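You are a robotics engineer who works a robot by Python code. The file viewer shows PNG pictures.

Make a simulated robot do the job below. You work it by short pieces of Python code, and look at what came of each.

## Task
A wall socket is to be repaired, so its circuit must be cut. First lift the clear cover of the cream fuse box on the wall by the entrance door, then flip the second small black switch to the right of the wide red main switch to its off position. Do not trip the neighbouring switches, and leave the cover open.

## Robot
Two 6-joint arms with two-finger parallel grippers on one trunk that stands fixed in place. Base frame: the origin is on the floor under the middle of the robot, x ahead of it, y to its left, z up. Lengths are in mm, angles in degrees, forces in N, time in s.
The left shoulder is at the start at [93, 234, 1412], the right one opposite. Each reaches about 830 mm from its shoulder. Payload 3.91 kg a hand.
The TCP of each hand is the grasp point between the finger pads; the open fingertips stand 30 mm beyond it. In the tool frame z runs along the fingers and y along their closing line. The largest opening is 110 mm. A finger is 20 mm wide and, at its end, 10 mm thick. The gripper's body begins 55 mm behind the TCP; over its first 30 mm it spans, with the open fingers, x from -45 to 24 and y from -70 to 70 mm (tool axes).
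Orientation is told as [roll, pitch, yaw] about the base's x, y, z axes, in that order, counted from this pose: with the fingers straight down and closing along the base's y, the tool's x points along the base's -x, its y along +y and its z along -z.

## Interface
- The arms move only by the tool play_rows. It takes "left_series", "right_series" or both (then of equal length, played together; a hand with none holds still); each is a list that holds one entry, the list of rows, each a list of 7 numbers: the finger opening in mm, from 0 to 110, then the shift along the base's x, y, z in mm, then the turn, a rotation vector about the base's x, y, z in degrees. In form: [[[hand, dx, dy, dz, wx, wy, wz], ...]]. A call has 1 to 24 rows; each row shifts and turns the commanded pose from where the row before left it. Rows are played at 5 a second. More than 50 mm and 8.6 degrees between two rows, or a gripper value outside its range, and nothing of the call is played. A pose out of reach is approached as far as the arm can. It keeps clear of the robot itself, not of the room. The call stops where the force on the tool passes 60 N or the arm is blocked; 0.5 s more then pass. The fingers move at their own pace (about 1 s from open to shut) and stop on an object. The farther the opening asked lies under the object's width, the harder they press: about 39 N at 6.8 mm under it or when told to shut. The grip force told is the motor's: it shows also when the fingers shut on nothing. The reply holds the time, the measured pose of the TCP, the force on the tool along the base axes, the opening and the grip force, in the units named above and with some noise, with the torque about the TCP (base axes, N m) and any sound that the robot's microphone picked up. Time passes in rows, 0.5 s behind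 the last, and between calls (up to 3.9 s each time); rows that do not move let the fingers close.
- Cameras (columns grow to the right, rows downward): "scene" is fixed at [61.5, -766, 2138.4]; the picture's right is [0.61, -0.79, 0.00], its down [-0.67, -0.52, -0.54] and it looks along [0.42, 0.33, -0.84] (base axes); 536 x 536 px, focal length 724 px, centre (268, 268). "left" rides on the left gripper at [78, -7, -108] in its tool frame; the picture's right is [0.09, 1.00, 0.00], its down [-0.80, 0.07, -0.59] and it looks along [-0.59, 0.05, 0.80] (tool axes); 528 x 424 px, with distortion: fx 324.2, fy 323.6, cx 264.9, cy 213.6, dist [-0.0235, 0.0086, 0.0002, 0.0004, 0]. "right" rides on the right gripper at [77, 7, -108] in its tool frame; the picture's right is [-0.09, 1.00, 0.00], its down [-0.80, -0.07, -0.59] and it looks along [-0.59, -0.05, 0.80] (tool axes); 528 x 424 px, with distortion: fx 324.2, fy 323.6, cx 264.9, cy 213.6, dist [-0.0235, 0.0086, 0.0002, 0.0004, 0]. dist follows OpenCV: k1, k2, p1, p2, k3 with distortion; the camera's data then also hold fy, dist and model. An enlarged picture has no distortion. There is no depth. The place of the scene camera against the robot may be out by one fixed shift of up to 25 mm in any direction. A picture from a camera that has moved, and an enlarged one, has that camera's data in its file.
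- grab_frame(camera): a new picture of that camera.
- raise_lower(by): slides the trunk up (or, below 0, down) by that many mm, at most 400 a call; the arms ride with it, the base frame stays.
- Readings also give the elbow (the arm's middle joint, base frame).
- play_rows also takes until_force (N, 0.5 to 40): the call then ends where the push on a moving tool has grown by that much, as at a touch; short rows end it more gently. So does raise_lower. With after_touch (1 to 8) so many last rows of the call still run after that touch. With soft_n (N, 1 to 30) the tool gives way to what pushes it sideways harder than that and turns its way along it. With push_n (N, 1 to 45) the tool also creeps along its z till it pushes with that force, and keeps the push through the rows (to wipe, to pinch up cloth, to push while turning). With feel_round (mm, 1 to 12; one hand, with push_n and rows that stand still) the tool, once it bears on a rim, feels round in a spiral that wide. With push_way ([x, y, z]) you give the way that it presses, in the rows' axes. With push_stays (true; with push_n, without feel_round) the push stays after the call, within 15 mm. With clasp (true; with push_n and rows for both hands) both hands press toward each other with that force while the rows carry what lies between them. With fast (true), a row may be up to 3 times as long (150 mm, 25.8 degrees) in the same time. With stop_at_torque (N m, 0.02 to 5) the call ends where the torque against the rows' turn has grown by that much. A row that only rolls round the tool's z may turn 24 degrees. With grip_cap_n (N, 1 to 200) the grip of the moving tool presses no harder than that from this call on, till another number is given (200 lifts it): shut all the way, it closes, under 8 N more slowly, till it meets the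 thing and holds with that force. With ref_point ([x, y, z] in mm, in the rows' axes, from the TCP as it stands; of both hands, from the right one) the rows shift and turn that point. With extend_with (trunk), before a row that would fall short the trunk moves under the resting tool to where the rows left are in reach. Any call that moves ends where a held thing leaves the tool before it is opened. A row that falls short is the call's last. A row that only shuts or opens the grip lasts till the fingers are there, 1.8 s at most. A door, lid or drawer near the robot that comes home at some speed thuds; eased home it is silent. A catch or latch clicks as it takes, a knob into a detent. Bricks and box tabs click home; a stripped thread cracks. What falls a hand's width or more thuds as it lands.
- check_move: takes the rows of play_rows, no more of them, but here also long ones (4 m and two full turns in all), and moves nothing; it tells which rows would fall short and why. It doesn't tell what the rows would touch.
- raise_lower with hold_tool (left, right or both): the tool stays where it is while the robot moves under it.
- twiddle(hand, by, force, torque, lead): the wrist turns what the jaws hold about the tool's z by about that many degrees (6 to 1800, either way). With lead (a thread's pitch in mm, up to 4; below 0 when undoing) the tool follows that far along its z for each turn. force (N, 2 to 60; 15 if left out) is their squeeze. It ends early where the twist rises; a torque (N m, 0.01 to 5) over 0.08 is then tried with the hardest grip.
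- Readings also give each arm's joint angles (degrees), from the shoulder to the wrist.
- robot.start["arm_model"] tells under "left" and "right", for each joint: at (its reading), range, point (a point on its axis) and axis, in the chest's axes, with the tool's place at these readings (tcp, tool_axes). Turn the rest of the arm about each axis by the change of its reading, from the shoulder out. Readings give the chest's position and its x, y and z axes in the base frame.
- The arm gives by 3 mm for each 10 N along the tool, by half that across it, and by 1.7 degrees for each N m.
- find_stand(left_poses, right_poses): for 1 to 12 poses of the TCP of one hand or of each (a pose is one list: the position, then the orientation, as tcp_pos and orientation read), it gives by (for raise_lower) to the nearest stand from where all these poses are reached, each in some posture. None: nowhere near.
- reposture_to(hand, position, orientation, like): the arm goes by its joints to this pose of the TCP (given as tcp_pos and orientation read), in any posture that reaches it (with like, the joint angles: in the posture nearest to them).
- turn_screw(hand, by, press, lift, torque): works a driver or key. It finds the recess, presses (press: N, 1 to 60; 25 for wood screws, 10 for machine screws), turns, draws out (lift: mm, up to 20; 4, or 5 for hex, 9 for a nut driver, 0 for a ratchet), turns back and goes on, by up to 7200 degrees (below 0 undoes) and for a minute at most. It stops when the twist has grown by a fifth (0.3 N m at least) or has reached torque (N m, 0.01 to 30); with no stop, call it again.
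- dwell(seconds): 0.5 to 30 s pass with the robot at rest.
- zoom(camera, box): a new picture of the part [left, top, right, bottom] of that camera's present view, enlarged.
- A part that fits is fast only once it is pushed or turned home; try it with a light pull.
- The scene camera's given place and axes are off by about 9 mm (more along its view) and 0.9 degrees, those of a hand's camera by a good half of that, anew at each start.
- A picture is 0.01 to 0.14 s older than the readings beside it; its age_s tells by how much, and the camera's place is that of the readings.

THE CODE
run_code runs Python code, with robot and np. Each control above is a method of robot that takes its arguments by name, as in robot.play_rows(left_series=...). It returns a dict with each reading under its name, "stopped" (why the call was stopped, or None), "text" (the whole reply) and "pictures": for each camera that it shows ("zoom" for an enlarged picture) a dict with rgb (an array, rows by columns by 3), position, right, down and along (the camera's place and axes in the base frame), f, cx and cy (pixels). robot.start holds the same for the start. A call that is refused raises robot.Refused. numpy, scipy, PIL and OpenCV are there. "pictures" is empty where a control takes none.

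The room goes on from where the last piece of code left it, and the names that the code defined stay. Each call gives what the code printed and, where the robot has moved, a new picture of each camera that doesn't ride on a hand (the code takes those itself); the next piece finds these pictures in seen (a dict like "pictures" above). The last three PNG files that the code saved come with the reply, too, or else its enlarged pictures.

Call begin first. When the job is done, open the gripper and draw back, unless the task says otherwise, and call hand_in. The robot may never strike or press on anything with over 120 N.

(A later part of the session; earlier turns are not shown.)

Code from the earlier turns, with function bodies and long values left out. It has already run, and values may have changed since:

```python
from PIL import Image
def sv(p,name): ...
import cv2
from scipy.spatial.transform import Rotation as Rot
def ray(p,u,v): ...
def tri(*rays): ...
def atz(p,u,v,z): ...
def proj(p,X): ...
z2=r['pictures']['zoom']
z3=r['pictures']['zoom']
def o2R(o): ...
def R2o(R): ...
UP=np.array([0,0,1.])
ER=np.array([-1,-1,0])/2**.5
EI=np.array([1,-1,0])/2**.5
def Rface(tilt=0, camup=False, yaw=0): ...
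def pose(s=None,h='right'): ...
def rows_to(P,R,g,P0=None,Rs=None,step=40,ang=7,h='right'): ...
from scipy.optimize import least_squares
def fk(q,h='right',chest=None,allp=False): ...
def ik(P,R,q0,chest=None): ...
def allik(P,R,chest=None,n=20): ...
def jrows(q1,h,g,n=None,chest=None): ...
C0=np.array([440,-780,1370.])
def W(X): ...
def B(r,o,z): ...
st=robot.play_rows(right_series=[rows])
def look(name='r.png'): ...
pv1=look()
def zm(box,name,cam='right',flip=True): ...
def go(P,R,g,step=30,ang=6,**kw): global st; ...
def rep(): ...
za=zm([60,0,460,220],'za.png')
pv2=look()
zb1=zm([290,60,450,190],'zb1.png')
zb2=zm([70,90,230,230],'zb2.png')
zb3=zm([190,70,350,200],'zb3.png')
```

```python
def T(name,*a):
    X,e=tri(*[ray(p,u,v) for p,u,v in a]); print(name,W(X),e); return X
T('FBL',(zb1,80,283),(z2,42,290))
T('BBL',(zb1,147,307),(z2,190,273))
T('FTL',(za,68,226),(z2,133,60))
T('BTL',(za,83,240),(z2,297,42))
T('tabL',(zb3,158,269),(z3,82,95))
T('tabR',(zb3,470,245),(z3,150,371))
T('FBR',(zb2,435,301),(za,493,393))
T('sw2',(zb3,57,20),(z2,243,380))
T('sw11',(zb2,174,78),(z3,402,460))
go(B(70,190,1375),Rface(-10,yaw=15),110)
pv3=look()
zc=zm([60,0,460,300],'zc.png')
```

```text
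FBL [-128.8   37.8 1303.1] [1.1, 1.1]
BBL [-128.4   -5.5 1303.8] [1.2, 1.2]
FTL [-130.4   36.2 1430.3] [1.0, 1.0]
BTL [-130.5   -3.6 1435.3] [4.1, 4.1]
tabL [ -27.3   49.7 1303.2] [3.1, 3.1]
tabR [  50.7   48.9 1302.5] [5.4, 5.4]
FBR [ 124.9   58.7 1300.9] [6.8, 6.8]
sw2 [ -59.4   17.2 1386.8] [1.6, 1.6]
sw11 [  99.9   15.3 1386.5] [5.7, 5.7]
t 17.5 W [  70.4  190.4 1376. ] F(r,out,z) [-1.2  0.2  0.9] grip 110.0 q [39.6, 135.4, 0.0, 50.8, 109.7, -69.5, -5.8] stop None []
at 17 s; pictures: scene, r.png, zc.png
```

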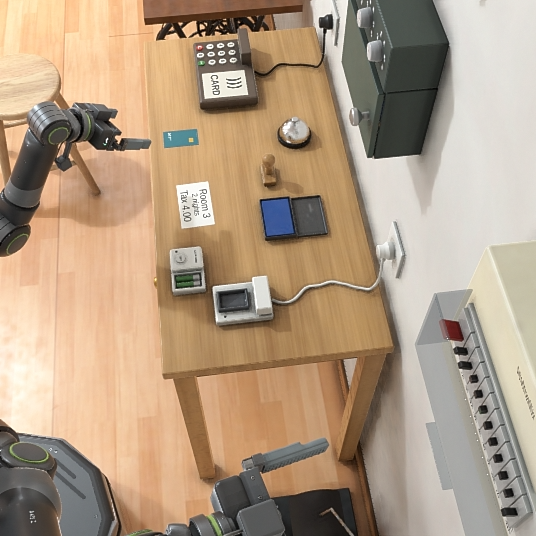

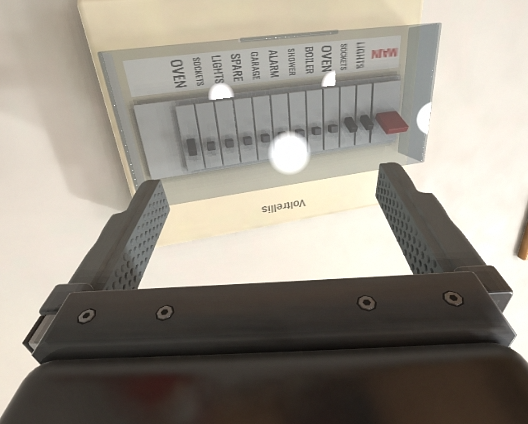

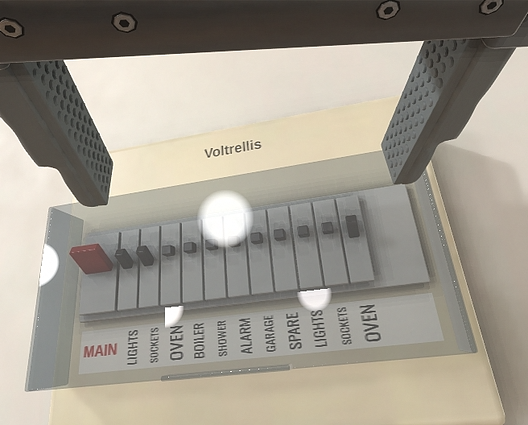

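```python
zc1=zm([320,10,480,180],'zc1.png')
zc2=zm([80,40,240,200],'zc2.png')
zc3=zm([220,0,350,100],'zc3.png')
```

```text
at 17 s; pictures: zc1.png, zc2.png, zc3.png
```

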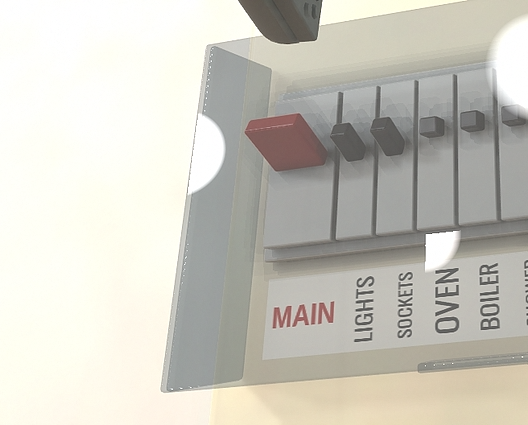

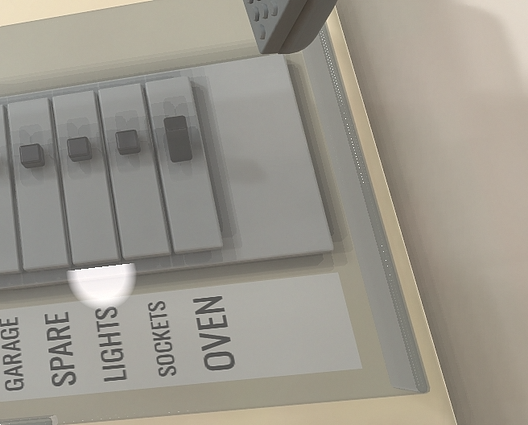

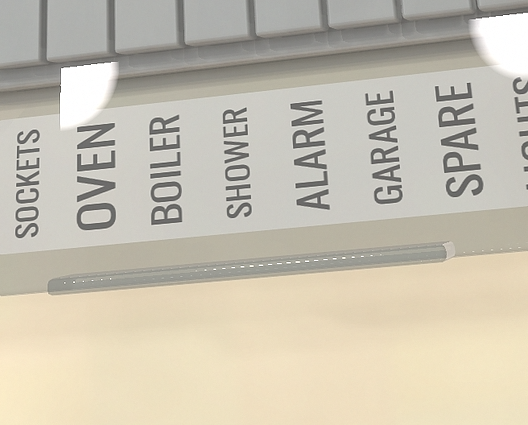

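```python
FBL=T('FBL',(zb1,80,283),(zc1,162,391))
BBL=T('BBL',(zb1,147,307),(zc1,241,379))
FTL=T('FTL',(za,68,226),(zc1,208,45))
BTL=T('BTL',(za,83,240),(zc1,270,68))
FBR=T('FBR',(zb2,435,301),(zc2,429,390),(za,493,393))
BBR=T('BBR',(zb2,367,333),(zc2,391,388))
tL=T('tabL',(zb3,158,269),(zc3,48,287))
tR=T('tabR',(zb3,470,245),(zc3,446,251))
s2=T('sw2',(zb3,57,15),(zc1,380,124))
s11=T('sw11',(zb2,174,74),(zc2,177,125))
T('label TL',(zb1,179,284),(zc1,263,359))
T('label BR',(zb2,336,318),(zc2,362,368))
T('plate BR',(zb2,311,210),(zc2,333,250))
d=FBR-FBL;print(np.degrees(np.arctan2(d[1],d[0])),np.linalg.norm(d))
```

```text
FBL [-134.2   29.4 1305.8] [0.7, 0.7]
BBL [-132.3  -11.6 1305.8] [0.5, 0.5]
FTL [-133.6   30.6 1432.8] [0.7, 0.7]
BTL [-137.   -14.  1437.6] [4.3, 4.3]
FBR [ 148.9   15.7 1305.8] [6.6, 2.4, 8.7]
BBR [ 145.8  -10.9 1304.6] [0.6, 0.6]
tabL [ -31.3   41.7 1306.5] [0.6, 0.6]
tabR [  46.8   40.3 1306.2] [0.7, 0.7]
sw2 [ -62.2   12.5 1392.1] [0.7, 0.7]
sw11 [  96.2   10.  1391.6] [0.2, 0.2]
label TL [-124.8  -14.  1311.9] [0.6, 0.6]
label BR [ 139.4  -15.5 1310.9] [0.4, 0.4]
plate BR [ 139.3  -10.9 1346.8] [0.6, 0.6]
-132.23898325576923 283.3908314207429
at 17 s; pictures: none, as the robot has not moved
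```

```python
HO,HZ=-11.,1433.
def edge(th,H=(HO,HZ),e0=(30.,1304.5)):
    t=np.radians(th); a,b=e0[0]-H[0],e0[1]-H[1]
    return np.array([H[0]+a*np.cos(t)-b*np.sin(t),H[1]+a*np.sin(t)+b*np.cos(t)])
def tcp_for(th,tilt,depth=18,gap=0,r=8,H=(HO,HZ)):
    e=edge(th,H); R=Rface(tilt)
    # edge lies on the finger's upper side (tool x=-10), depth mm behind the tip
    return B(r,e[0],e[1])-R@np.array([-10-gap,0,30-depth]),R
for dz in [30,0,-40,-80]:
    ch=np.array(st['chest position'])+[0,0,dz]
    print('dz',dz)
    for th,tilt in [(0,10),(0,20),(30,20),(60,20),(90,25),(110,30),(125,35)]:
        P,R=tcp_for(th,tilt)
        a,ea=ik(P,R,[100,80,0,60,20,-60,0],ch); b,eb=ik(P,R,[30,130,0,60,70,-40,40],ch)
        print(th,tilt,W(P),'A',a.round(),round(ea,1),'B',b.round(),round(eb,1))
```

```text
dz 30
0 10 [   8.    40.1 1292.6] A [ 41. 107.   0.  72.  45. -47.  35.] 5.6 B [ 41. 107.   0.  72.  45. -47.  35.] 5.6
0 20 [   8.    37.9 1291. ] A [ 33. 107.   0.  72.  29. -36.  52.] 8.4 B [ 33. 107.   0.  72.  29. -36.  52.] 8.4
30 20 [   8.    96.6 1328.7] A [ 49. 107.   0.  79.  36. -51.  38.] 10.1 B [ 49. 107.   0.  79.  36. -51.  38.] 10.1
60 20 [   8.   128.6 1390.8] A [ 60. 107.   0.  81.  41. -56.  28.] 3.2 B [ 60. 107.   0.  81.  41. -56.  28.] 3.2
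90 25 [   8.   124.1 1459.9] A [ 93.  86.   0.  72.  26. -62.   0.] 0.0 B [ 32. 128.   0.  69.  52. -32.  47.] 0.0
110 30 [   8.   101.1 1500.8] A [106.  77.   0.  59.  21. -52. -13.] 0.0 B [ 13. 137.   0.  52.  57. -15.  56.] 0.0
125 35 [   8.    74.8 1525.2] A [115.  73.   0.  45.  22. -39. -23.] 0.0 B [ -6. 141.   0.  33.  76.  -2.  51.] 0.0
dz 0
0 10 [   8.    40.1 1292.6] A [ 45. 107.   0.  72.  47. -47.  31.] 1.7 B [ 45. 107.   0.  72.  47. -47.  31.] 1.7
0 20 [   8.    37.9 1291. ] A [ 38. 107.   0.  71.  34. -36.  44.] 4.8 B [ 38. 107.   0.  71.  34. -36.  44.] 4.8
30 20 [   8.    96.6 1328.7] A [ 53. 107.   0.  78.  39. -50.  33.] 5.8 B [ 53. 107.   0.  78.  39. -50.  33.] 5.8
60 20 [   8.   128.6 1390.8] A [ 78.  96.   0.  79.  34. -63.  13.] 0.0 B [ 47. 118.   0.  78.  48. -46.  37.] 0.0
90 25 [   8.   124.1 1459.9] A [106.  78.   0.  65.  20. -63. -10.] 0.0 B [ 22. 135.   0.  60.  64. -25.  45.] 0.0
110 30 [   8.   101.1 1500.8] A [118.  72.   0.  50.  16. -50. -20.] 0.0 B [  3. 142.   0.  39.  94. -11.  28.] 0.0
125 35 [   8.    74.8 1525.2] A [129.  69.   0.  31.  17. -35. -32.] 0.0 B [-15. 144.   0.  18. 164.  -8. -29.] 2.0
dz -40
0 10 [   8.    40.1 1292.6] A [ 76.  91.   0.  67.  34. -61.   8.] 0.0 B [ 22. 124.   0.  64.  63. -33.  39.] 0.0
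0 20 [   8.    37.9 1291. ] A [ 52. 102.   0.  70.  37. -41.  28.] 0.0 B [ 35. 112.   0.  69.  40. -33.  45.] 0.0
30 20 [   8.    96.6 1328.7] A [ 62. 103.   0.  77.  39. -52.  24.] 0.0 B [ 50. 111.   0.  76.  43. -46.  33.] 0.0
60 20 [   8.   128.6 1390.8] A [100.  82.   0.  71.  22. -69.  -4.] 0.0 B [ 30. 132.   0.  67.  63. -34.  41.] 0.0
90 25 [   8.   124.1 1459.9] A [120.  71.   0.  54.  11. -60. -19.] 0.0 B [ 10. 143.   0.  44.  95. -20.  25.] 0.0
110 30 [   8.   101.1 1500.8] A [135.  66.   0.  32.   7. -43. -29.] 0.0 B [-19. 147.   0.   7. 163. -22. -25.] 1.4
125 35 [   8.    74.8 1525.2] A [149.  65.   0.   7.   8. -23. -40.] 2.8 B [-19. 146.   0.  11. 164. -12. -26.] 7.3
dz -80
0 10 [   8.    40.1 1292.6] A [ 96.  81.   0.  58.  23. -65.  -6.] 0.0 B [  9. 133.   0.  52.  86. -26.  30.] 0.0
0 20 [   8.    37.9 1291. ] A [ 82.  87.   0.  63.  30. -51.   3.] 0.0 B [ 14. 127.   0.  59.  53. -21.  55.] 0.0
30 20 [   8.    96.6 1328.7] A [ 92.  85.   0.  69.  26. -63.  -0.] 0.0 B [ 27. 129.   0.  65.  59. -31.  44.] 0.0
60 20 [   8.   128.6 1390.8] A [115.  74.   0.  61.  13. -69. -15.] 0.0 B [ 18. 140.   0.  53.  84. -27.  30.] 0.0
90 25 [   8.   124.1 1459.9] A [136.  65.   0.  37.   2. -53. -25.] 0.0 B [ -4. 147.   0.  23. 137. -22.  -8.] 1.6
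110 30 [   8.   101.1 1500.8] A [153.  62.   0.   7.  -6. -30. -31.] 3.0 B [-15. 147.   0.  11. 162. -19. -27.] 8.0
125 35 [   8.    74.8 1525.2] A [150.  63.   0.   7.   3. -23. -36.] 8.7 B [-17. 147.   0.  12. 164. -12. -27.] 13.4
at 17 s; pictures: none, as the robot has not moved
```

```python
go(B(8,165,1335),Rface(2),110)
pv4=look('r0.png')
P,R=pose()
qa,e=ik(P,R,[100,80,0,60,20,-60,0]); print(qa,e)
try:
    st=robot.reposture_to(hand='right',position=list(map(float,B(8,160,1335))),orientation=list(map(float,R2o(Rface(2)))),like=list(map(float,qa))); rep()
except robot.Refused as ex: print('refused',ex)
st=robot.play_rows(right_series=[[[0,0,0,0,0,0,0]]*3]); rep()
pv5=look()
```

```text
CHECK: right hand would fall short: row 4 (row 4: the arm can't take that pose from this posture; short by 4.0 mm and 1.0 degrees; the last pose is in reach with the trunk moved by -50.0 mm; with extend_with the robot looks for a place from which the rows are in reach)
[ 131.3   78.6    0.    57.3   13.  -110.1  -27.1] 6.78725131580746e-14
refused it found no way there; nothing moved
t 19.2 W [  70.4  190.5 1375.4] F(r,out,z) [ 0.4 -0.  -0.4] grip 0.1 q [40.0, 135.2, 0.0, 51.2, 109.3, -69.5, -5.7] stop None []
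at 19 s; pictures: scene, r0.png, r.png
```

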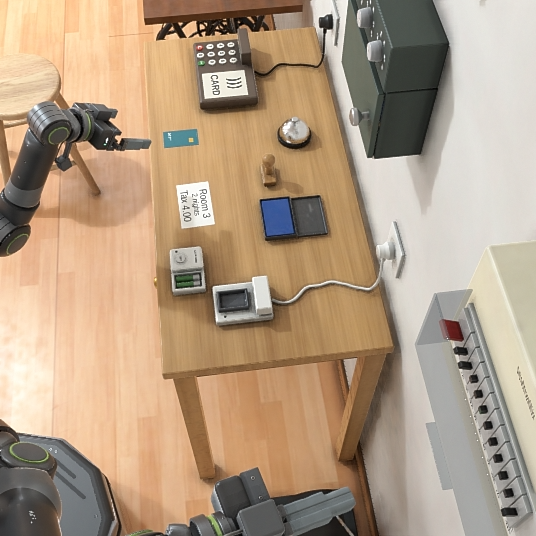

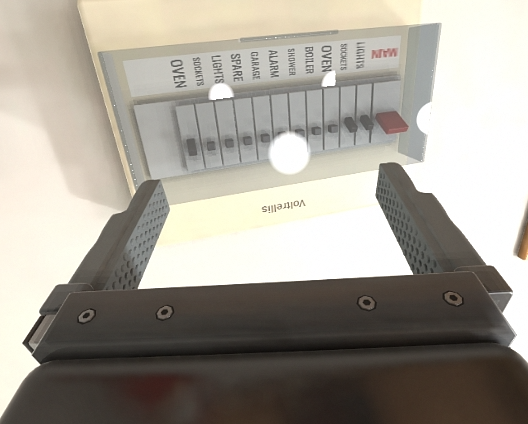

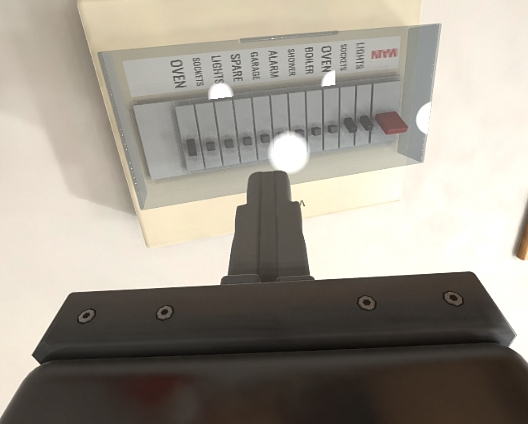

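```python
go(B(8,165,1348),Rface(1),0)
P,R=pose()
qa,e=ik(P,R,[100,80,0,60,20,-60,0]); print(qa,e)
for tgt,tilt in [((8,165,1350),1),((8,160,1365),3),((8,150,1380),8)]:
    qa,e=ik(B(*tgt),Rface(tilt),[100,80,0,60,20,-60,0]); print(qa,e)
    try:
        st=robot.reposture_to(hand='right',position=list(map(float,B(*tgt))),orientation=list(map(float,R2o(Rface(tilt)))),like=list(map(float,qa))); rep(); break
    except robot.Refused as ex: print('refused',ex)
pv5=look()
```

```text
t 20.5 W [   8.2  163.9 1348.8] F(r,out,z) [ 0.4 -0.  -0.3] grip 0.1 q [53.0, 121.9, 0.0, 82.4, 63.5, -68.9, 29.3] stop None []
[ 89.5  92.    0.   83.7  33.  -93.5   7.1] 4.624376293116297e-14
[ 90.3  91.4   0.   83.7  32.4 -93.9   6.6] 5.948003611663292e-14
t 22.4 W [   8.8  164.6 1350. ] F(r,out,z) [-0.6  0.1 -0.8] grip 0.1 q [91.6, 91.3, 0.0, 84.1, 32.0, -95.1, 5.9] stop None []
at 22 s; pictures: scene, r.png
```

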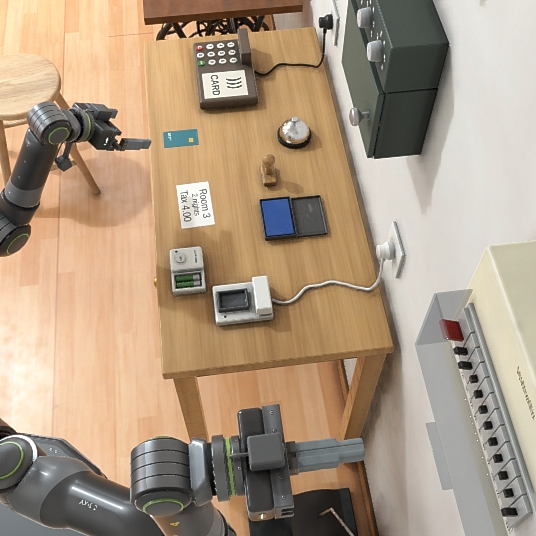

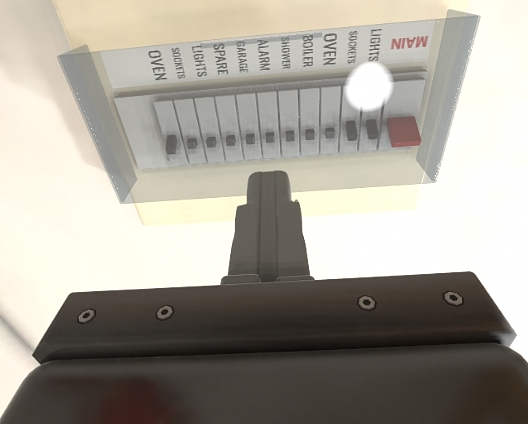

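```python
P,R=pose()
for x,y,z in [(10,0,30),(10,10,30),(10,-10,30),(-10,0,30),(10,55,30),(-10,55,30),(10,-55,30),(-10,-55,30),(10,65,30),(10,-65,30)]:
    print((x,y,z),proj(pv5,P+R@np.array([x,y,z])))
ze=zm([228,150,308,214],'ze.png',flip=False)
st=robot.raise_lower(by=-50); rep(); print(st['chest position'],st['left_tcp_pos'])
go(B(8,100,1292),Rface(8),0)
pv6=look()
```

```text
(10, 0, 30) [260.6 152.9]
(10, 10, 30) [281.9 151.2]
(10, -10, 30) [239.5 154.6]
(-10, 0, 30) [264.4 188.9]
(10, 55, 30) [379.3 143.6]
(-10, 55, 30) [374.5 180.8]
(10, -55, 30) [146.6 162.3]
(-10, -55, 30) [158.2 196.9]
(10, 65, 30) [401.2 141.9]
(10, -65, 30) [126.4 163.9]
t 23.6 W [   8.6  166.5 1299.8] F(r,out,z) [0.7 0.  0.1] grip 0.1 q [91.4, 91.6, 0.0, 84.2, 32.2, -95.0, 6.1] stop None []
[3.4, -1.5, 886.4] [739.9, 145.5, 925.1]
t 24.7 W [   7.7   98.5 1292.8] F(r,out,z) [-0.5 -0.2  0.6] grip 0.1 q [73.5, 98.0, 0.0, 77.7, 39.4, -71.0, 13.9] stop None []
at 25 s; pictures: scene, ze.png, r.png
```

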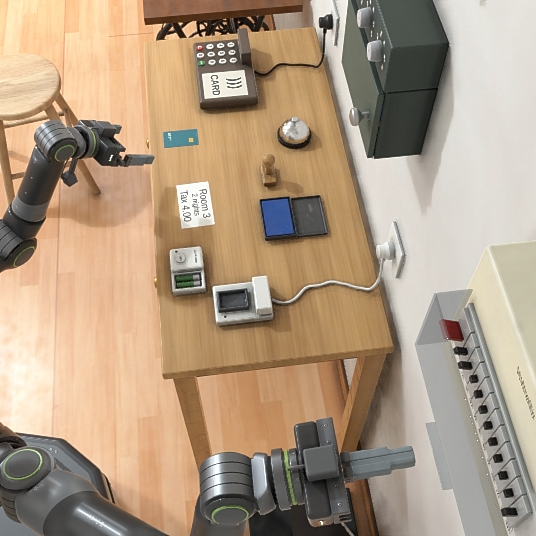

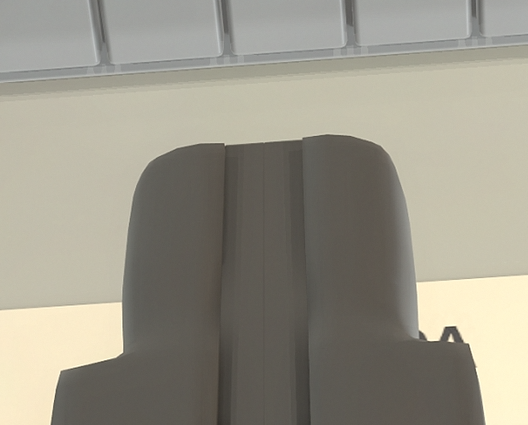

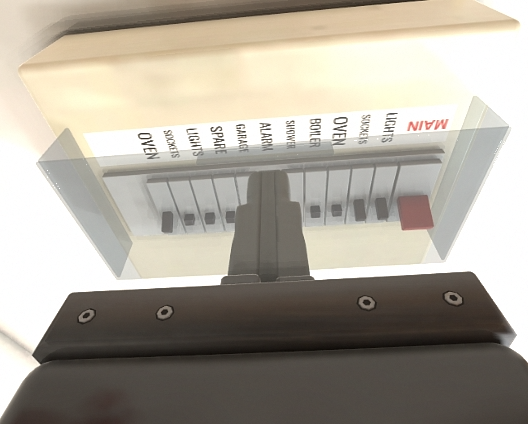

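```python
views=[]
def grabv(name=None):
    r=robot.grab_frame(camera='right'); p=r['pictures']['right']
    if name: sv(p,name)
    return p
go(B(8,130,1310),Rface(3),0)
st=robot.play_rows(right_series=[[[110,0,0,0,0,0,0]]*2])
zf1=zm([120,160,200,224],'zf1.png',flip=False)
zf2=zm([350,145,430,209],'zf2.png',flip=False)
Pf,Rf=pose()
views.append(grabv())
def roll(R,a): return R@Rot.from_euler('z',a,degrees=True).as_matrix()
for tgt,R in [((8,140,1320),roll(Rface(0),35)),((8,140,1320),roll(Rface(0),-35)),((-30,140,1340),Rface(0,yaw=-12)),((40,130,1320),Rface(5,yaw=14)),((8,130,1310),Rface(3))]:
    if go(B(*tgt),R,110):
        st=robot.dwell(seconds=0.5); views.append(grabv())
Image.fromarray(np.vstack([np.hstack([v['rgb'] for v in (views+views)[i:i+3]]) for i in (0,3)]).astype(np.uint8)).save('m.png')
```

```text
t 25.5 W [   8.8  130.5 1309.6] F(r,out,z) [-0.1  0.3  0.5] grip 0.1 q [92.6, 88.5, 0.0, 77.6, 29.1, -87.6, 2.7] stop None []
t 28.6 W [   7.   140.6 1320.6] F(r,out,z) [ 0.2  0.1 -0.7] grip 110.1 q [102.6, 82.1, 0.0, 74.8, 20.1, -94.7, 30.5] stop None []
t 32.0 W [   8.   138.1 1319.8] F(r,out,z) [-0.1 -0.7 -0.3] grip 110.1 q [102.6, 82.4, 0.0, 74.4, 20.9, -94.3, -39.7] stop None []
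t 34.3 W [ -30.8  139.3 1340.5] F(r,out,z) [ 0.2  0.5 -0.1] grip 110.1 q [106.7, 70.1, 0.0, 74.8, -4.0, -95.4, -5.2] stop None []
t 36.3 W [  40.6  129.8 1319. ] F(r,out,z) [-0.9  0.5  0.2] grip 110.1 q [100.1, 91.7, 0.0, 66.5, 44.3, -84.3, -9.8] stop None []
t 37.8 W [   6.9  129.6 1310. ] F(r,out,z) [-0.  -0.6 -0.2] grip 110.1 q [93.2, 87.9, 0.0, 77.5, 28.3, -87.9, 2.4] stop None []
at 38 s; pictures: scene, zf1.png, zf2.png, m.png
```

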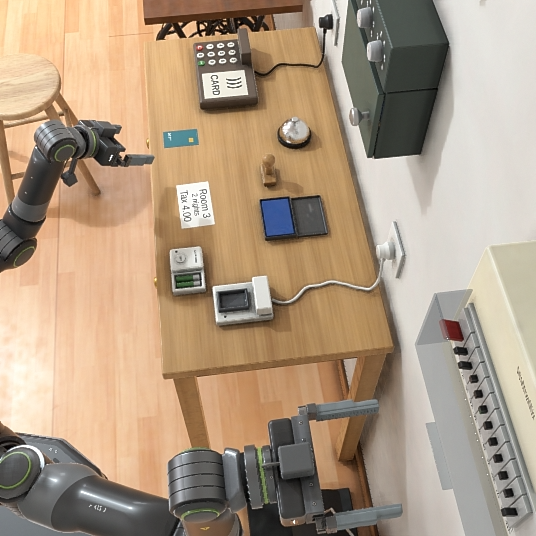

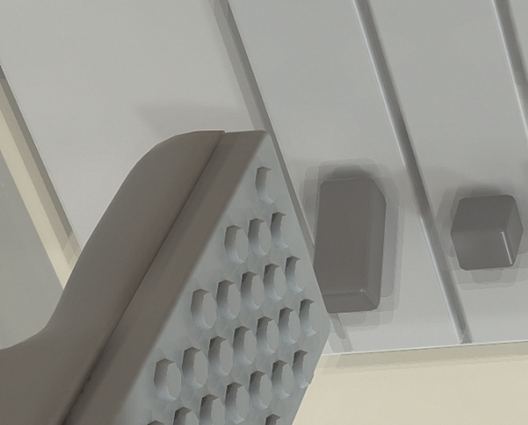

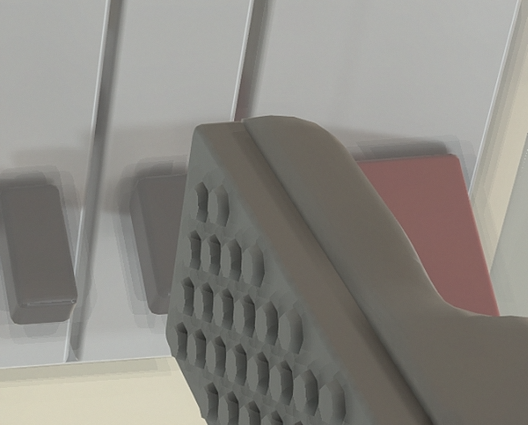

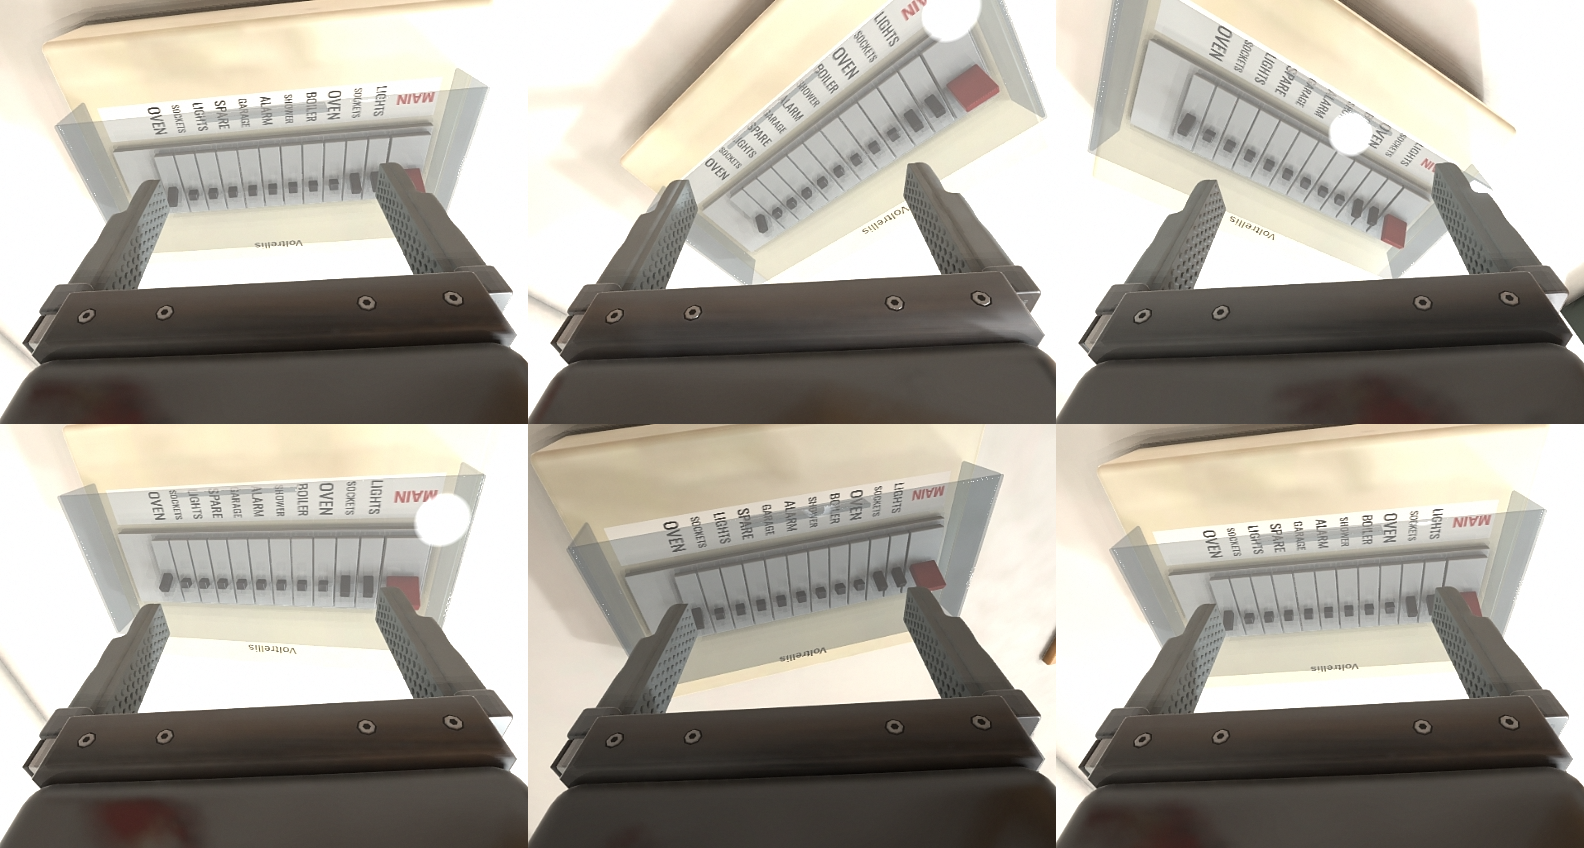

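```python
allv=[pv3,pv1,pv2,pv5,pv6]+views
def projN(p,X):
    d=X-np.array(p['position']); c=np.stack([d@np.array(p['right']),d@np.array(p['down']),d@np.array(p['along'])],-1)
    x,y=c[...,0]/c[...,2],c[...,1]/c[...,2]
    if p.get('dist') is not None:
        k1,k2,p1,p2,k3=p['dist'];r2=x*x+y*y;s=1+k1*r2+k2*r2*r2
        x,y=x*s+2*p1*x*y+p2*(r2+2*x*x),y*s+p1*(r2+2*y*y)+2*p2*x*y
    return np.stack([p['cx']+p['f']*x,p['cy']+p.get('fy',p['f'])*y],-1)
def BN(r,o,z):
    r=np.asarray(r,float);z=np.asarray(z,float)
    X=C0*[1,1,0]+r[...,None]*ER-o*EI+z[...,None]*UP; return X
S=3
rr,zz=np.meshgrid(np.arange(-150,160,1/S),np.arange(1470,1290,-1/S))
def rect(p,o=-14.5):
    uv=projN(p,BN(rr,o,zz)).astype(np.float32)
    return cv2.remap(np.asarray(p['rgb']).astype(np.uint8),uv[...,0],uv[...,1],cv2.INTER_CUBIC)
RI=[rect(p) for p in allv]
def hp(a):
    g=a[...,1].astype(np.float32); return cv2.GaussianBlur(g,(0,0),1.5)-cv2.GaussianBlur(g,(0,0),8)
ref=hp(RI[0]); obs=[]
cent=[(-105,1326),(-80,1326),(-62,1326),(-45,1326),(-27,1326),(-9,1326),(8,1326),(26,1326),(44,1326),(62,1326),(80,1326),(98,1326)]
for j,(r0,z0_) in enumerate(cent):
    cx=int((r0+150)*S); cy=int((1470-z0_)*S); hw,hh=(45 if j==0 else 27),45
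    t=ref[cy-hh:cy+hh+1,cx-hw:cx+hw+1]
    for i,a in enumerate(RI):
        m=40; h=hp(a)[cy-hh-m:cy+hh+m+1,cx-hw-m:cx+hw+m+1]
        c=cv2.matchTemplate(h,t,cv2.TM_CCOEFF_NORMED); _,mx,_,(x,y)=cv2.minMaxLoc(c)
        if mx>0.62:
            X=BN(np.array(r0+(x-m)/S),-14.5,np.array(z0_-(y-m)/S))
            obs.append((i,j,projN(allv[i],X),(x-m)/S,-(y-m)/S))
for i in range(len(allv)):
    o=np.array([(a[3],a[4]) for a in obs if a[0]==i]); print(i,len(o),o.mean(0) if len(o) else '',o.std(0) if len(o) else '')
Image.fromarray(np.vstack([np.hstack([RI[i],RI[i+1]]) for i in (0,3,6)])).save('m.png')
```

```text
0 12 [0. 0.] [0. 0.]
1 10 [1.7 1.5] [0.3 0.2]
2 12 [ 0.7 -0.9] [0.1 0.1]
3 12 [-0.5  1.1] [0.4 0.1]
4 12 [1.6 1.4] [0.4 0.2]
5 12 [0.8 0. ] [0.3 0.1]
6 11 [ 6.2 -1.8] [0.2 0.2]
7 9 [-5.  -2.4] [0.  0.2]
8 12 [2.  0.4] [0.1 0.1]
9 12 [0.  0.6] [0.3 0.1]
10 12 [0.5 0.6] [0.4 0.1]
at 38 s; pictures: m.png
```

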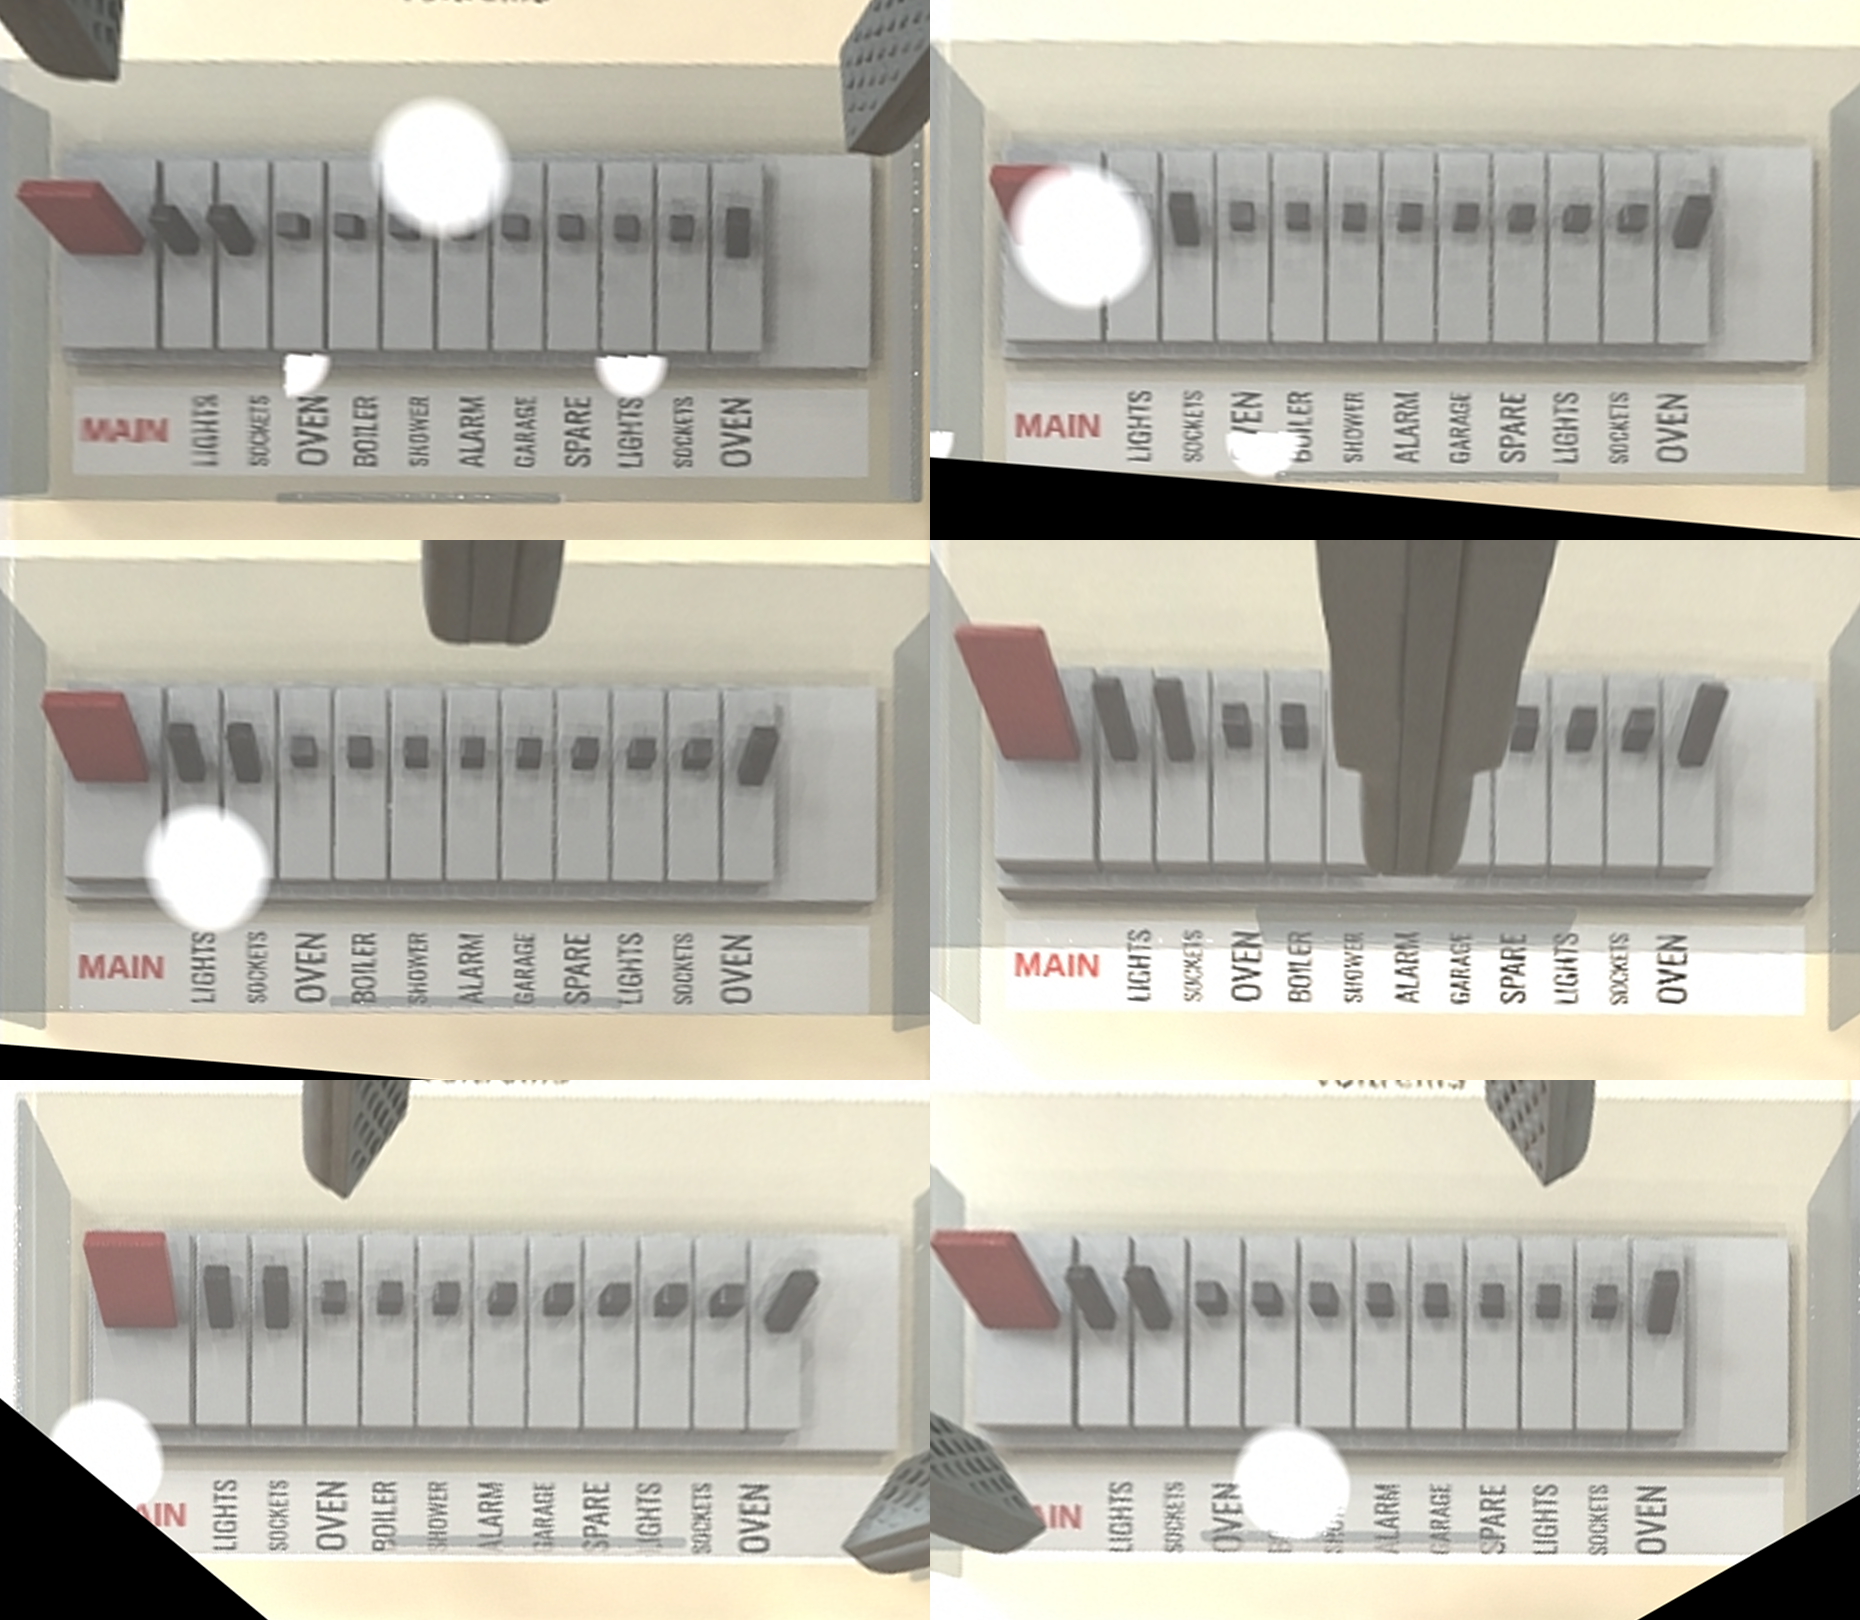

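```python
def corr(p,x):
    A=np.column_stack([p['right'],p['down'],p['along']])
    A2=A@Rot.from_rotvec(x[3:6],degrees=True).as_matrix()
    q=dict(p); q['position']=np.array(p['position'])+A@x[:3]; q['right'],q['down'],q['along']=A2.T; return q
# nominal camera in tool frame
pf=views[0]
cam_t={'position':np.array([77,7,-108.])}
P_,R_=pose(); 
for k in('right','down','along'): cam_t[k]=R_.T@np.array(views[-1][k])
print(R_.T@(views[-1]['position']-P_),[np.round(cam_t[k],3).tolist() for k in('right','down','along')])
def tcam(z): 
    q=dict(cam_t); q.update(f=z['f'],cx=z['cx'],cy=z['cy']); 
    # enlarged picture may have own axes
    A=np.column_stack([views[0][k] for k in('right','down','along')])
    print('axes diff',np.round(A.T@np.array(z['along']),3).tolist()); return q
t1,t2,t3=tcam(zf1),tcam(zf2),dict(cam_t,f=ze['f'],cx=ze['cx'],cy=ze['cy'])
def res(x,usetips=True):
    c=x[:6]; w=x[6]; zt=x[7]; pts=x[8:8+36].reshape(12,3); dv=x[44:].reshape(-1,3)
    cs=[corr(p,c) for p in allv]; out=[]
    for i,j,uv,_,_ in obs: out+=list((projN(cs[i],pts[j]+dv[i])-uv)/0.4)
    out+=list(dv.ravel()/0.5); out+=list(c[:3]/6)+list(c[3:]/0.6)
    if usetips:
        for t,X,uv in [(t1,(w,-55,zt),(266,131)),(t1,(-w,-55,zt),(331,335)),(t2,(w,55,zt),(195,126)),(t2,(-w,55,zt),(167,345)),(t3,(w,0,zt),(263,142))]:
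            out+=list((projN(corr(t,c),np.array(X,float))-uv)/6)
    out+=[(w-9)/2,(zt-30)/2]
    return np.array(out)
x0=np.r_[np.zeros(6),9,30,np.array([B(r,-14.5,z) for r,z in cent]).ravel(),np.zeros(3*len(allv))]
for ut in (False,True):
    s=least_squares(res,x0,args=(ut,),loss='soft_l1')
    sd=np.sqrt(np.diag(np.linalg.inv(s.jac.T@s.jac)))
    print(ut,np.round(s.x[:8],2).tolist(),np.round(sd[:8],2).tolist(),s.cost,len(s.fun))
    print(np.array([W(p) for p in s.x[8:44].reshape(12,3)]).T)
print(s.fun[-12:])
CAL=s.x[:6].copy()
```

```text
[  77.1    6.  -108.3] [[-0.088, 0.996, -0.002], [-0.8, -0.072, -0.595], [-0.593, -0.051, 0.804]]
axes diff [0.0, 0.0, 1.0]
axes diff [0.0, 0.0, 1.0]
False [-1.35, -4.1, -13.8, 0.02, -0.01, 0.08, 9.0, 30.0] [1.55, 1.41, 2.04, 0.17, 0.28, 0.34, 2.0, 2.0] 22.223643407726726 293
[[-105.8  -80.   -61.9  -44.6  -26.3   -8.     9.3   27.6   45.9   64.4
    82.7  101.1]
 [ -10.2  -10.   -10.4  -10.3  -10.7  -10.7  -10.7  -10.6  -10.8  -10.6
   -11.1  -11.3]
 [1316.1 1316.  1316.2 1316.  1316.1 1316.1 1316.  1315.9 1315.9 1315.8
  1315.9 1315.9]]
True [-3.66, -5.23, -12.62, -0.04, 0.28, -0.14, 9.83, 27.17] [0.8, 1.33, 1.57, 0.16, 0.24, 0.22, 0.3, 1.85] 26.04252725904724 303
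[[-104.5  -78.7  -60.6  -43.3  -25.1   -6.8   10.5   28.7   47.    65.4
    83.7  102. ]
 [ -11.2  -10.9  -11.3  -11.2  -11.6  -11.6  -11.5  -11.5  -11.6  -11.4
   -11.9  -12.1]
 [1315.3 1315.3 1315.6 1315.5 1315.7 1315.8 1315.8 1315.8 1315.9 1316.
  1316.1 1316.2]]
[-0.3  0.3 -0.2  0.4 -0.1 -0.6 -0.6 -0.8  0.2  0.2  0.4 -1.4]
at 38 s; pictures: none, as the robot has not moved
```

```python
def cz(p,flipped=True):
    # corrected camera of a (flipped) enlarged picture
    q=dict(p)
    if flipped: q['right']=-np.array(p['right']); q['down']=-np.array(p['down'])
    q=corr(q,CAL)
    if flipped: q['right']=-q['right']; q['down']=-q['down']
    return q
def TC(name,*a): return T(name,*[(cz(p),u,v) for p,u,v in a])
FBL=TC('FBL',(zb1,80,283),(zc1,162,391))
BBL=TC('BBL',(zb1,147,307),(zc1,241,379))
FTL=TC('FTL',(za,68,226),(zc1,208,45))
BTL=TC('BTL',(za,83,240),(zc1,270,68))
FBR=TC('FBR',(zb2,435,301),(zc2,429,390))
BBR=TC('BBR',(zb2,367,333),(zc2,391,388))
tL=TC('tabL',(zb3,158,269),(zc3,48,287))
tR=TC('tabR',(zb3,470,245),(zc3,446,251))
s2=TC('sw2',(zb3,57,15),(zc1,380,124))
s11=TC('sw11',(zb2,174,74),(zc2,177,125))
TC('plate BR',(zb2,311,210),(zc2,333,250))
zs=zm([440,240,536,336],'zs.png',cam='scene')
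```

```text
FBL [-134.5   33.7 1295.1] [0.1, 0.1]
BBL [-132.8   -8.2 1295.1] [0.1, 0.1]
FTL [-134.7   33.7 1423.5] [0.1, 0.1]
BTL [-138.5  -12.3 1428.7] [3.6, 3.6]
FBR [ 153.5   31.7 1295.5] [0.0, 0.0]
BBR [ 150.1   -8.  1295.2] [0.0, 0.0]
tabL [ -29.8   45.7 1296.2] [0.0, 0.0]
tabR [  49.6   44.1 1296.3] [0.1, 0.1]
sw2 [ -61.8   16.1 1383.2] [0.1, 0.1]
sw11 [  99.4   13.1 1383.5] [0.5, 0.5]
plate BR [ 143.4   -8.1 1338. ] [0.0, 0.0]
at 38 s; pictures: zs.png
```

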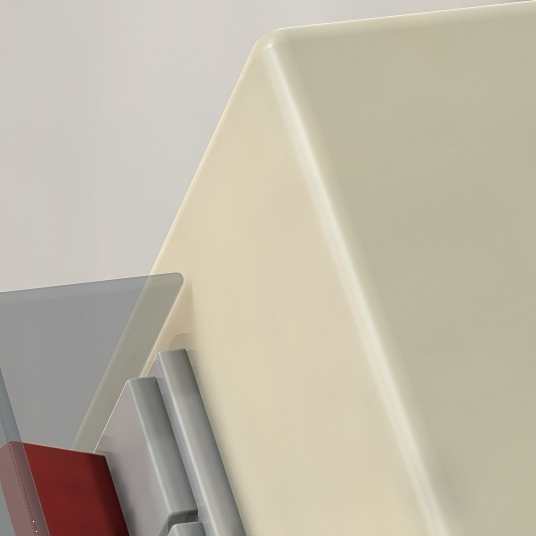

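```python
HA=(-8.,1423.5)
def edge(th,H=HA,e0=(32.,1295.)):
    t=np.radians(th); a,b=e0[0]-H[0],e0[1]-H[1]
    return np.array([H[0]+a*np.cos(t)-b*np.sin(t),H[1]+a*np.sin(t)+b*np.cos(t)])
def tcp_for(th,tilt,depth=18,gap=0,r=9.7,H=HA):
    e=edge(th,H); R=Rface(tilt)
    return B(r,e[0],e[1])-R@np.array([-10-gap,0,28-depth]),R
st=robot.play_rows(right_series=[[[0,0,0,0,0,0,0]]*2])
P,R=tcp_for(0,10,gap=11); print(W(P))
go(P-55*EI,R,0)
go(P,R,0,step=10,until_force=4)
pv7=look()
zs=zm([380,400,480,500],'zs.png',cam='scene')
```

```text
[   9.7   38.2 1272.6]
CHECK: right hand would fall short: row 2 (row 2: the arm can't take that pose from this posture; short by 18.0 mm and 2.0 degrees; the last pose is in reach with the trunk moved by -50.0 mm; with extend_with the robot looks for a place from which the rows are in reach)
t 43.7 W [   8.8   75.8 1289.7] F(r,out,z) [ 1.3  0.1 -0.3] grip 0.1 q [77.1, 93.7, 0.0, 73.5, 36.0, -70.2, 9.4] stop stopped in row 7 (right hand): the force on the tool changed by as much as was asked; the commanded pose now lies on the row's line, as far along as the tool got []
at 44 s; pictures: scene, r.png, zs.png
```

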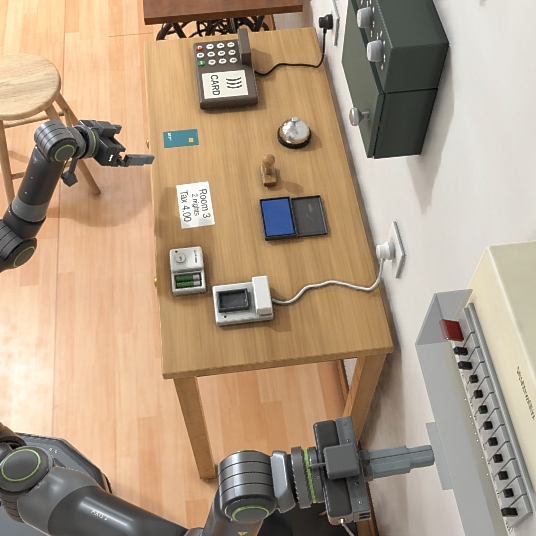

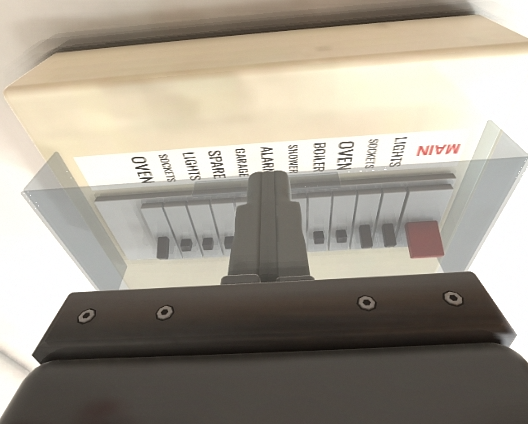

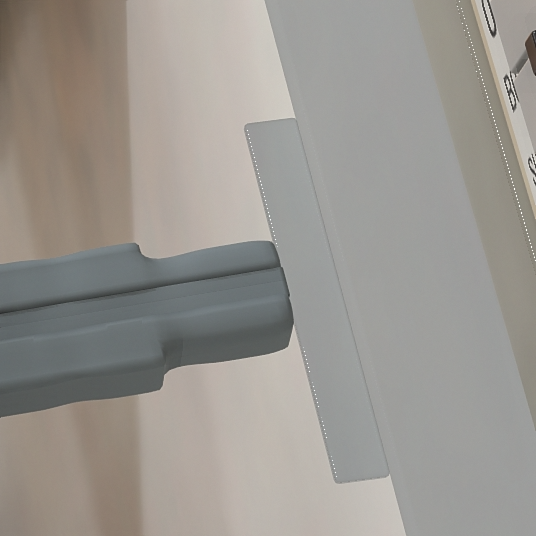

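```python
def go(P,R,g,step=30,ang=6,**kw):
    global st
    rows=rows_to(P,R,g,step=step,ang=ang)
    c=robot.check_move(right_series=[rows])['text']
    if 'every row' not in c: raise RuntimeError(c)
    st=robot.play_rows(right_series=[rows],**kw); rep(); return True
Pn,Rn=pose()
go(Pn-12*EI,Rn,0)
st=robot.raise_lower(by=-22); rep(); print(st['chest position'],st['left_tcp_pos'])
P,R=tcp_for(0,10,gap=11)
go(P-42*EI,R,0)
go(P,R,0,step=10,until_force=4)
pv7=look()
zs=zm([380,400,480,500],'zs.png',cam='scene')
```

```text
t 44.4 W [   5.7   86.6 1288.3] F(r,out,z) [ 0.4 -0.2  0.1] grip 0.1 q [74.4, 96.4, 0.0, 76.0, 38.2, -70.7, 12.3] stop None []
t 45.3 W [   7.6   87.9 1266.2] F(r,out,z) [-0.1  0.1  0.1] grip 0.1 q [74.0, 96.7, 0.0, 76.0, 38.6, -70.4, 12.6] stop None []
[3.4, -1.9, 865.2] [740.4, 146.6, 903.0]
t 46.0 W [   9.2   80.8 1273. ] F(r,out,z) [-0.2  0.1  0.4] grip 0.1 q [73.7, 96.2, 0.0, 74.6, 37.7, -66.5, 12.8] stop None []
t 48.3 W [   9.2   37.6 1271.7] F(r,out,z) [ 0.6 -0.3 -0.3] grip 0.1 q [82.3, 88.1, 0.0, 64.9, 31.3, -62.5, 3.1] stop None []
at 48 s; pictures: scene, r.png, zs.png
```

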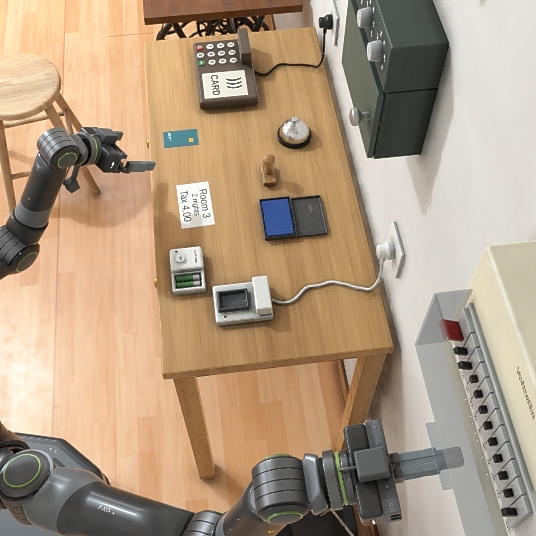

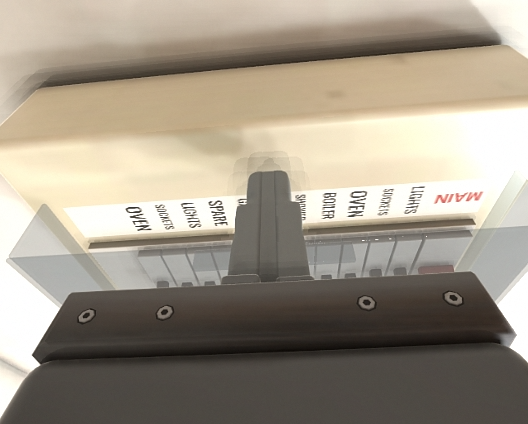

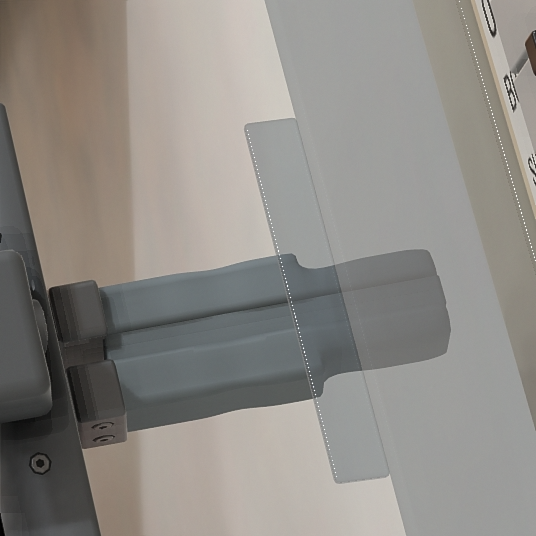

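```python
def path(poses,g,**kw):
    global st
    P0,R0_=pose(); rows=[]
    for P,R in poses:
        rows+=rows_to(P,R,g,P0=P0,Rs=R0_,step=30,ang=6); P0,R0_=P,R
    c=robot.check_move(right_series=[rows])['text']
    if 'every row' not in c: raise RuntimeError(c)
    st=robot.play_rows(right_series=[rows],**kw); rep()
path([tcp_for(0,10,gap=5),tcp_for(0,10,gap=0)]+[tcp_for(t,10+t/5) for t in (3,6,9,12,15)],0,until_force=12)
print(st['text'])
pv8=look()
zs=zm([356,270,536,536],'zs.png',cam='scene')
```

```text
t 50.2 W [  10.3   54.9 1288.7] F(r,out,z) [-0.4 -0.1  0.5] grip 0.1 q [85.5, 87.7, 0.0, 66.4, 30.1, -64.7, 1.5] stop stopped in row 6 (right hand): the force on the tool changed by as much as was asked; the commanded pose now lies on the row's line, as far along as the tool got []
t: 50.2
left_tcp_pos: [741.0, 146.3, 900.9]
left_orientation: [0.2, -51.4, -9.9]
left_contact_force: [-0.3, -1.3, -0.2]
left_moment: [0.0, -0.01, 0.02]
left_gripper_width: 109.8
left_grip_force: 0.0
left_joint angles: [71.9, 11.5, 0.0, 79.8, 13.8, -97.7, 8.2]
left_elbow: [435.7, 236.3, 781.6]
right_tcp_pos: [393.9, -748.4, 1288.7]
right_orientation: [-178.6, -78.6, 133.4]
right_contact_force: [0.4, 0.2, 0.5]
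right_moment: [0.02, -0.02, -0.04]
right_gripper_width: 0.1
right_grip_force: 29.5
right_joint angles: [85.5, 87.7, 0.0, 66.4, 30.1, -64.7, 1.5]
right_elbow: [196.6, -555.7, 976.7]
right joints allow a turn about the tool's z of: [170.0, -170.0]
trunk travel left (down, up): [-360.0, 580.0]
chest position: [3.9, -2.0, 865.3]
chest axes: [[1.0, 0.0001, -0.0042], [-0.0001, 1.0, 0.0021], [0.0042, -0.0021, 1.0]]
stopped in row 6 (right hand): the force on the tool changed by as much as was asked; the commanded pose now lies on the row's line, as far along as the tool got
at 50 s; pictures: scene, r.png, zs.png
```

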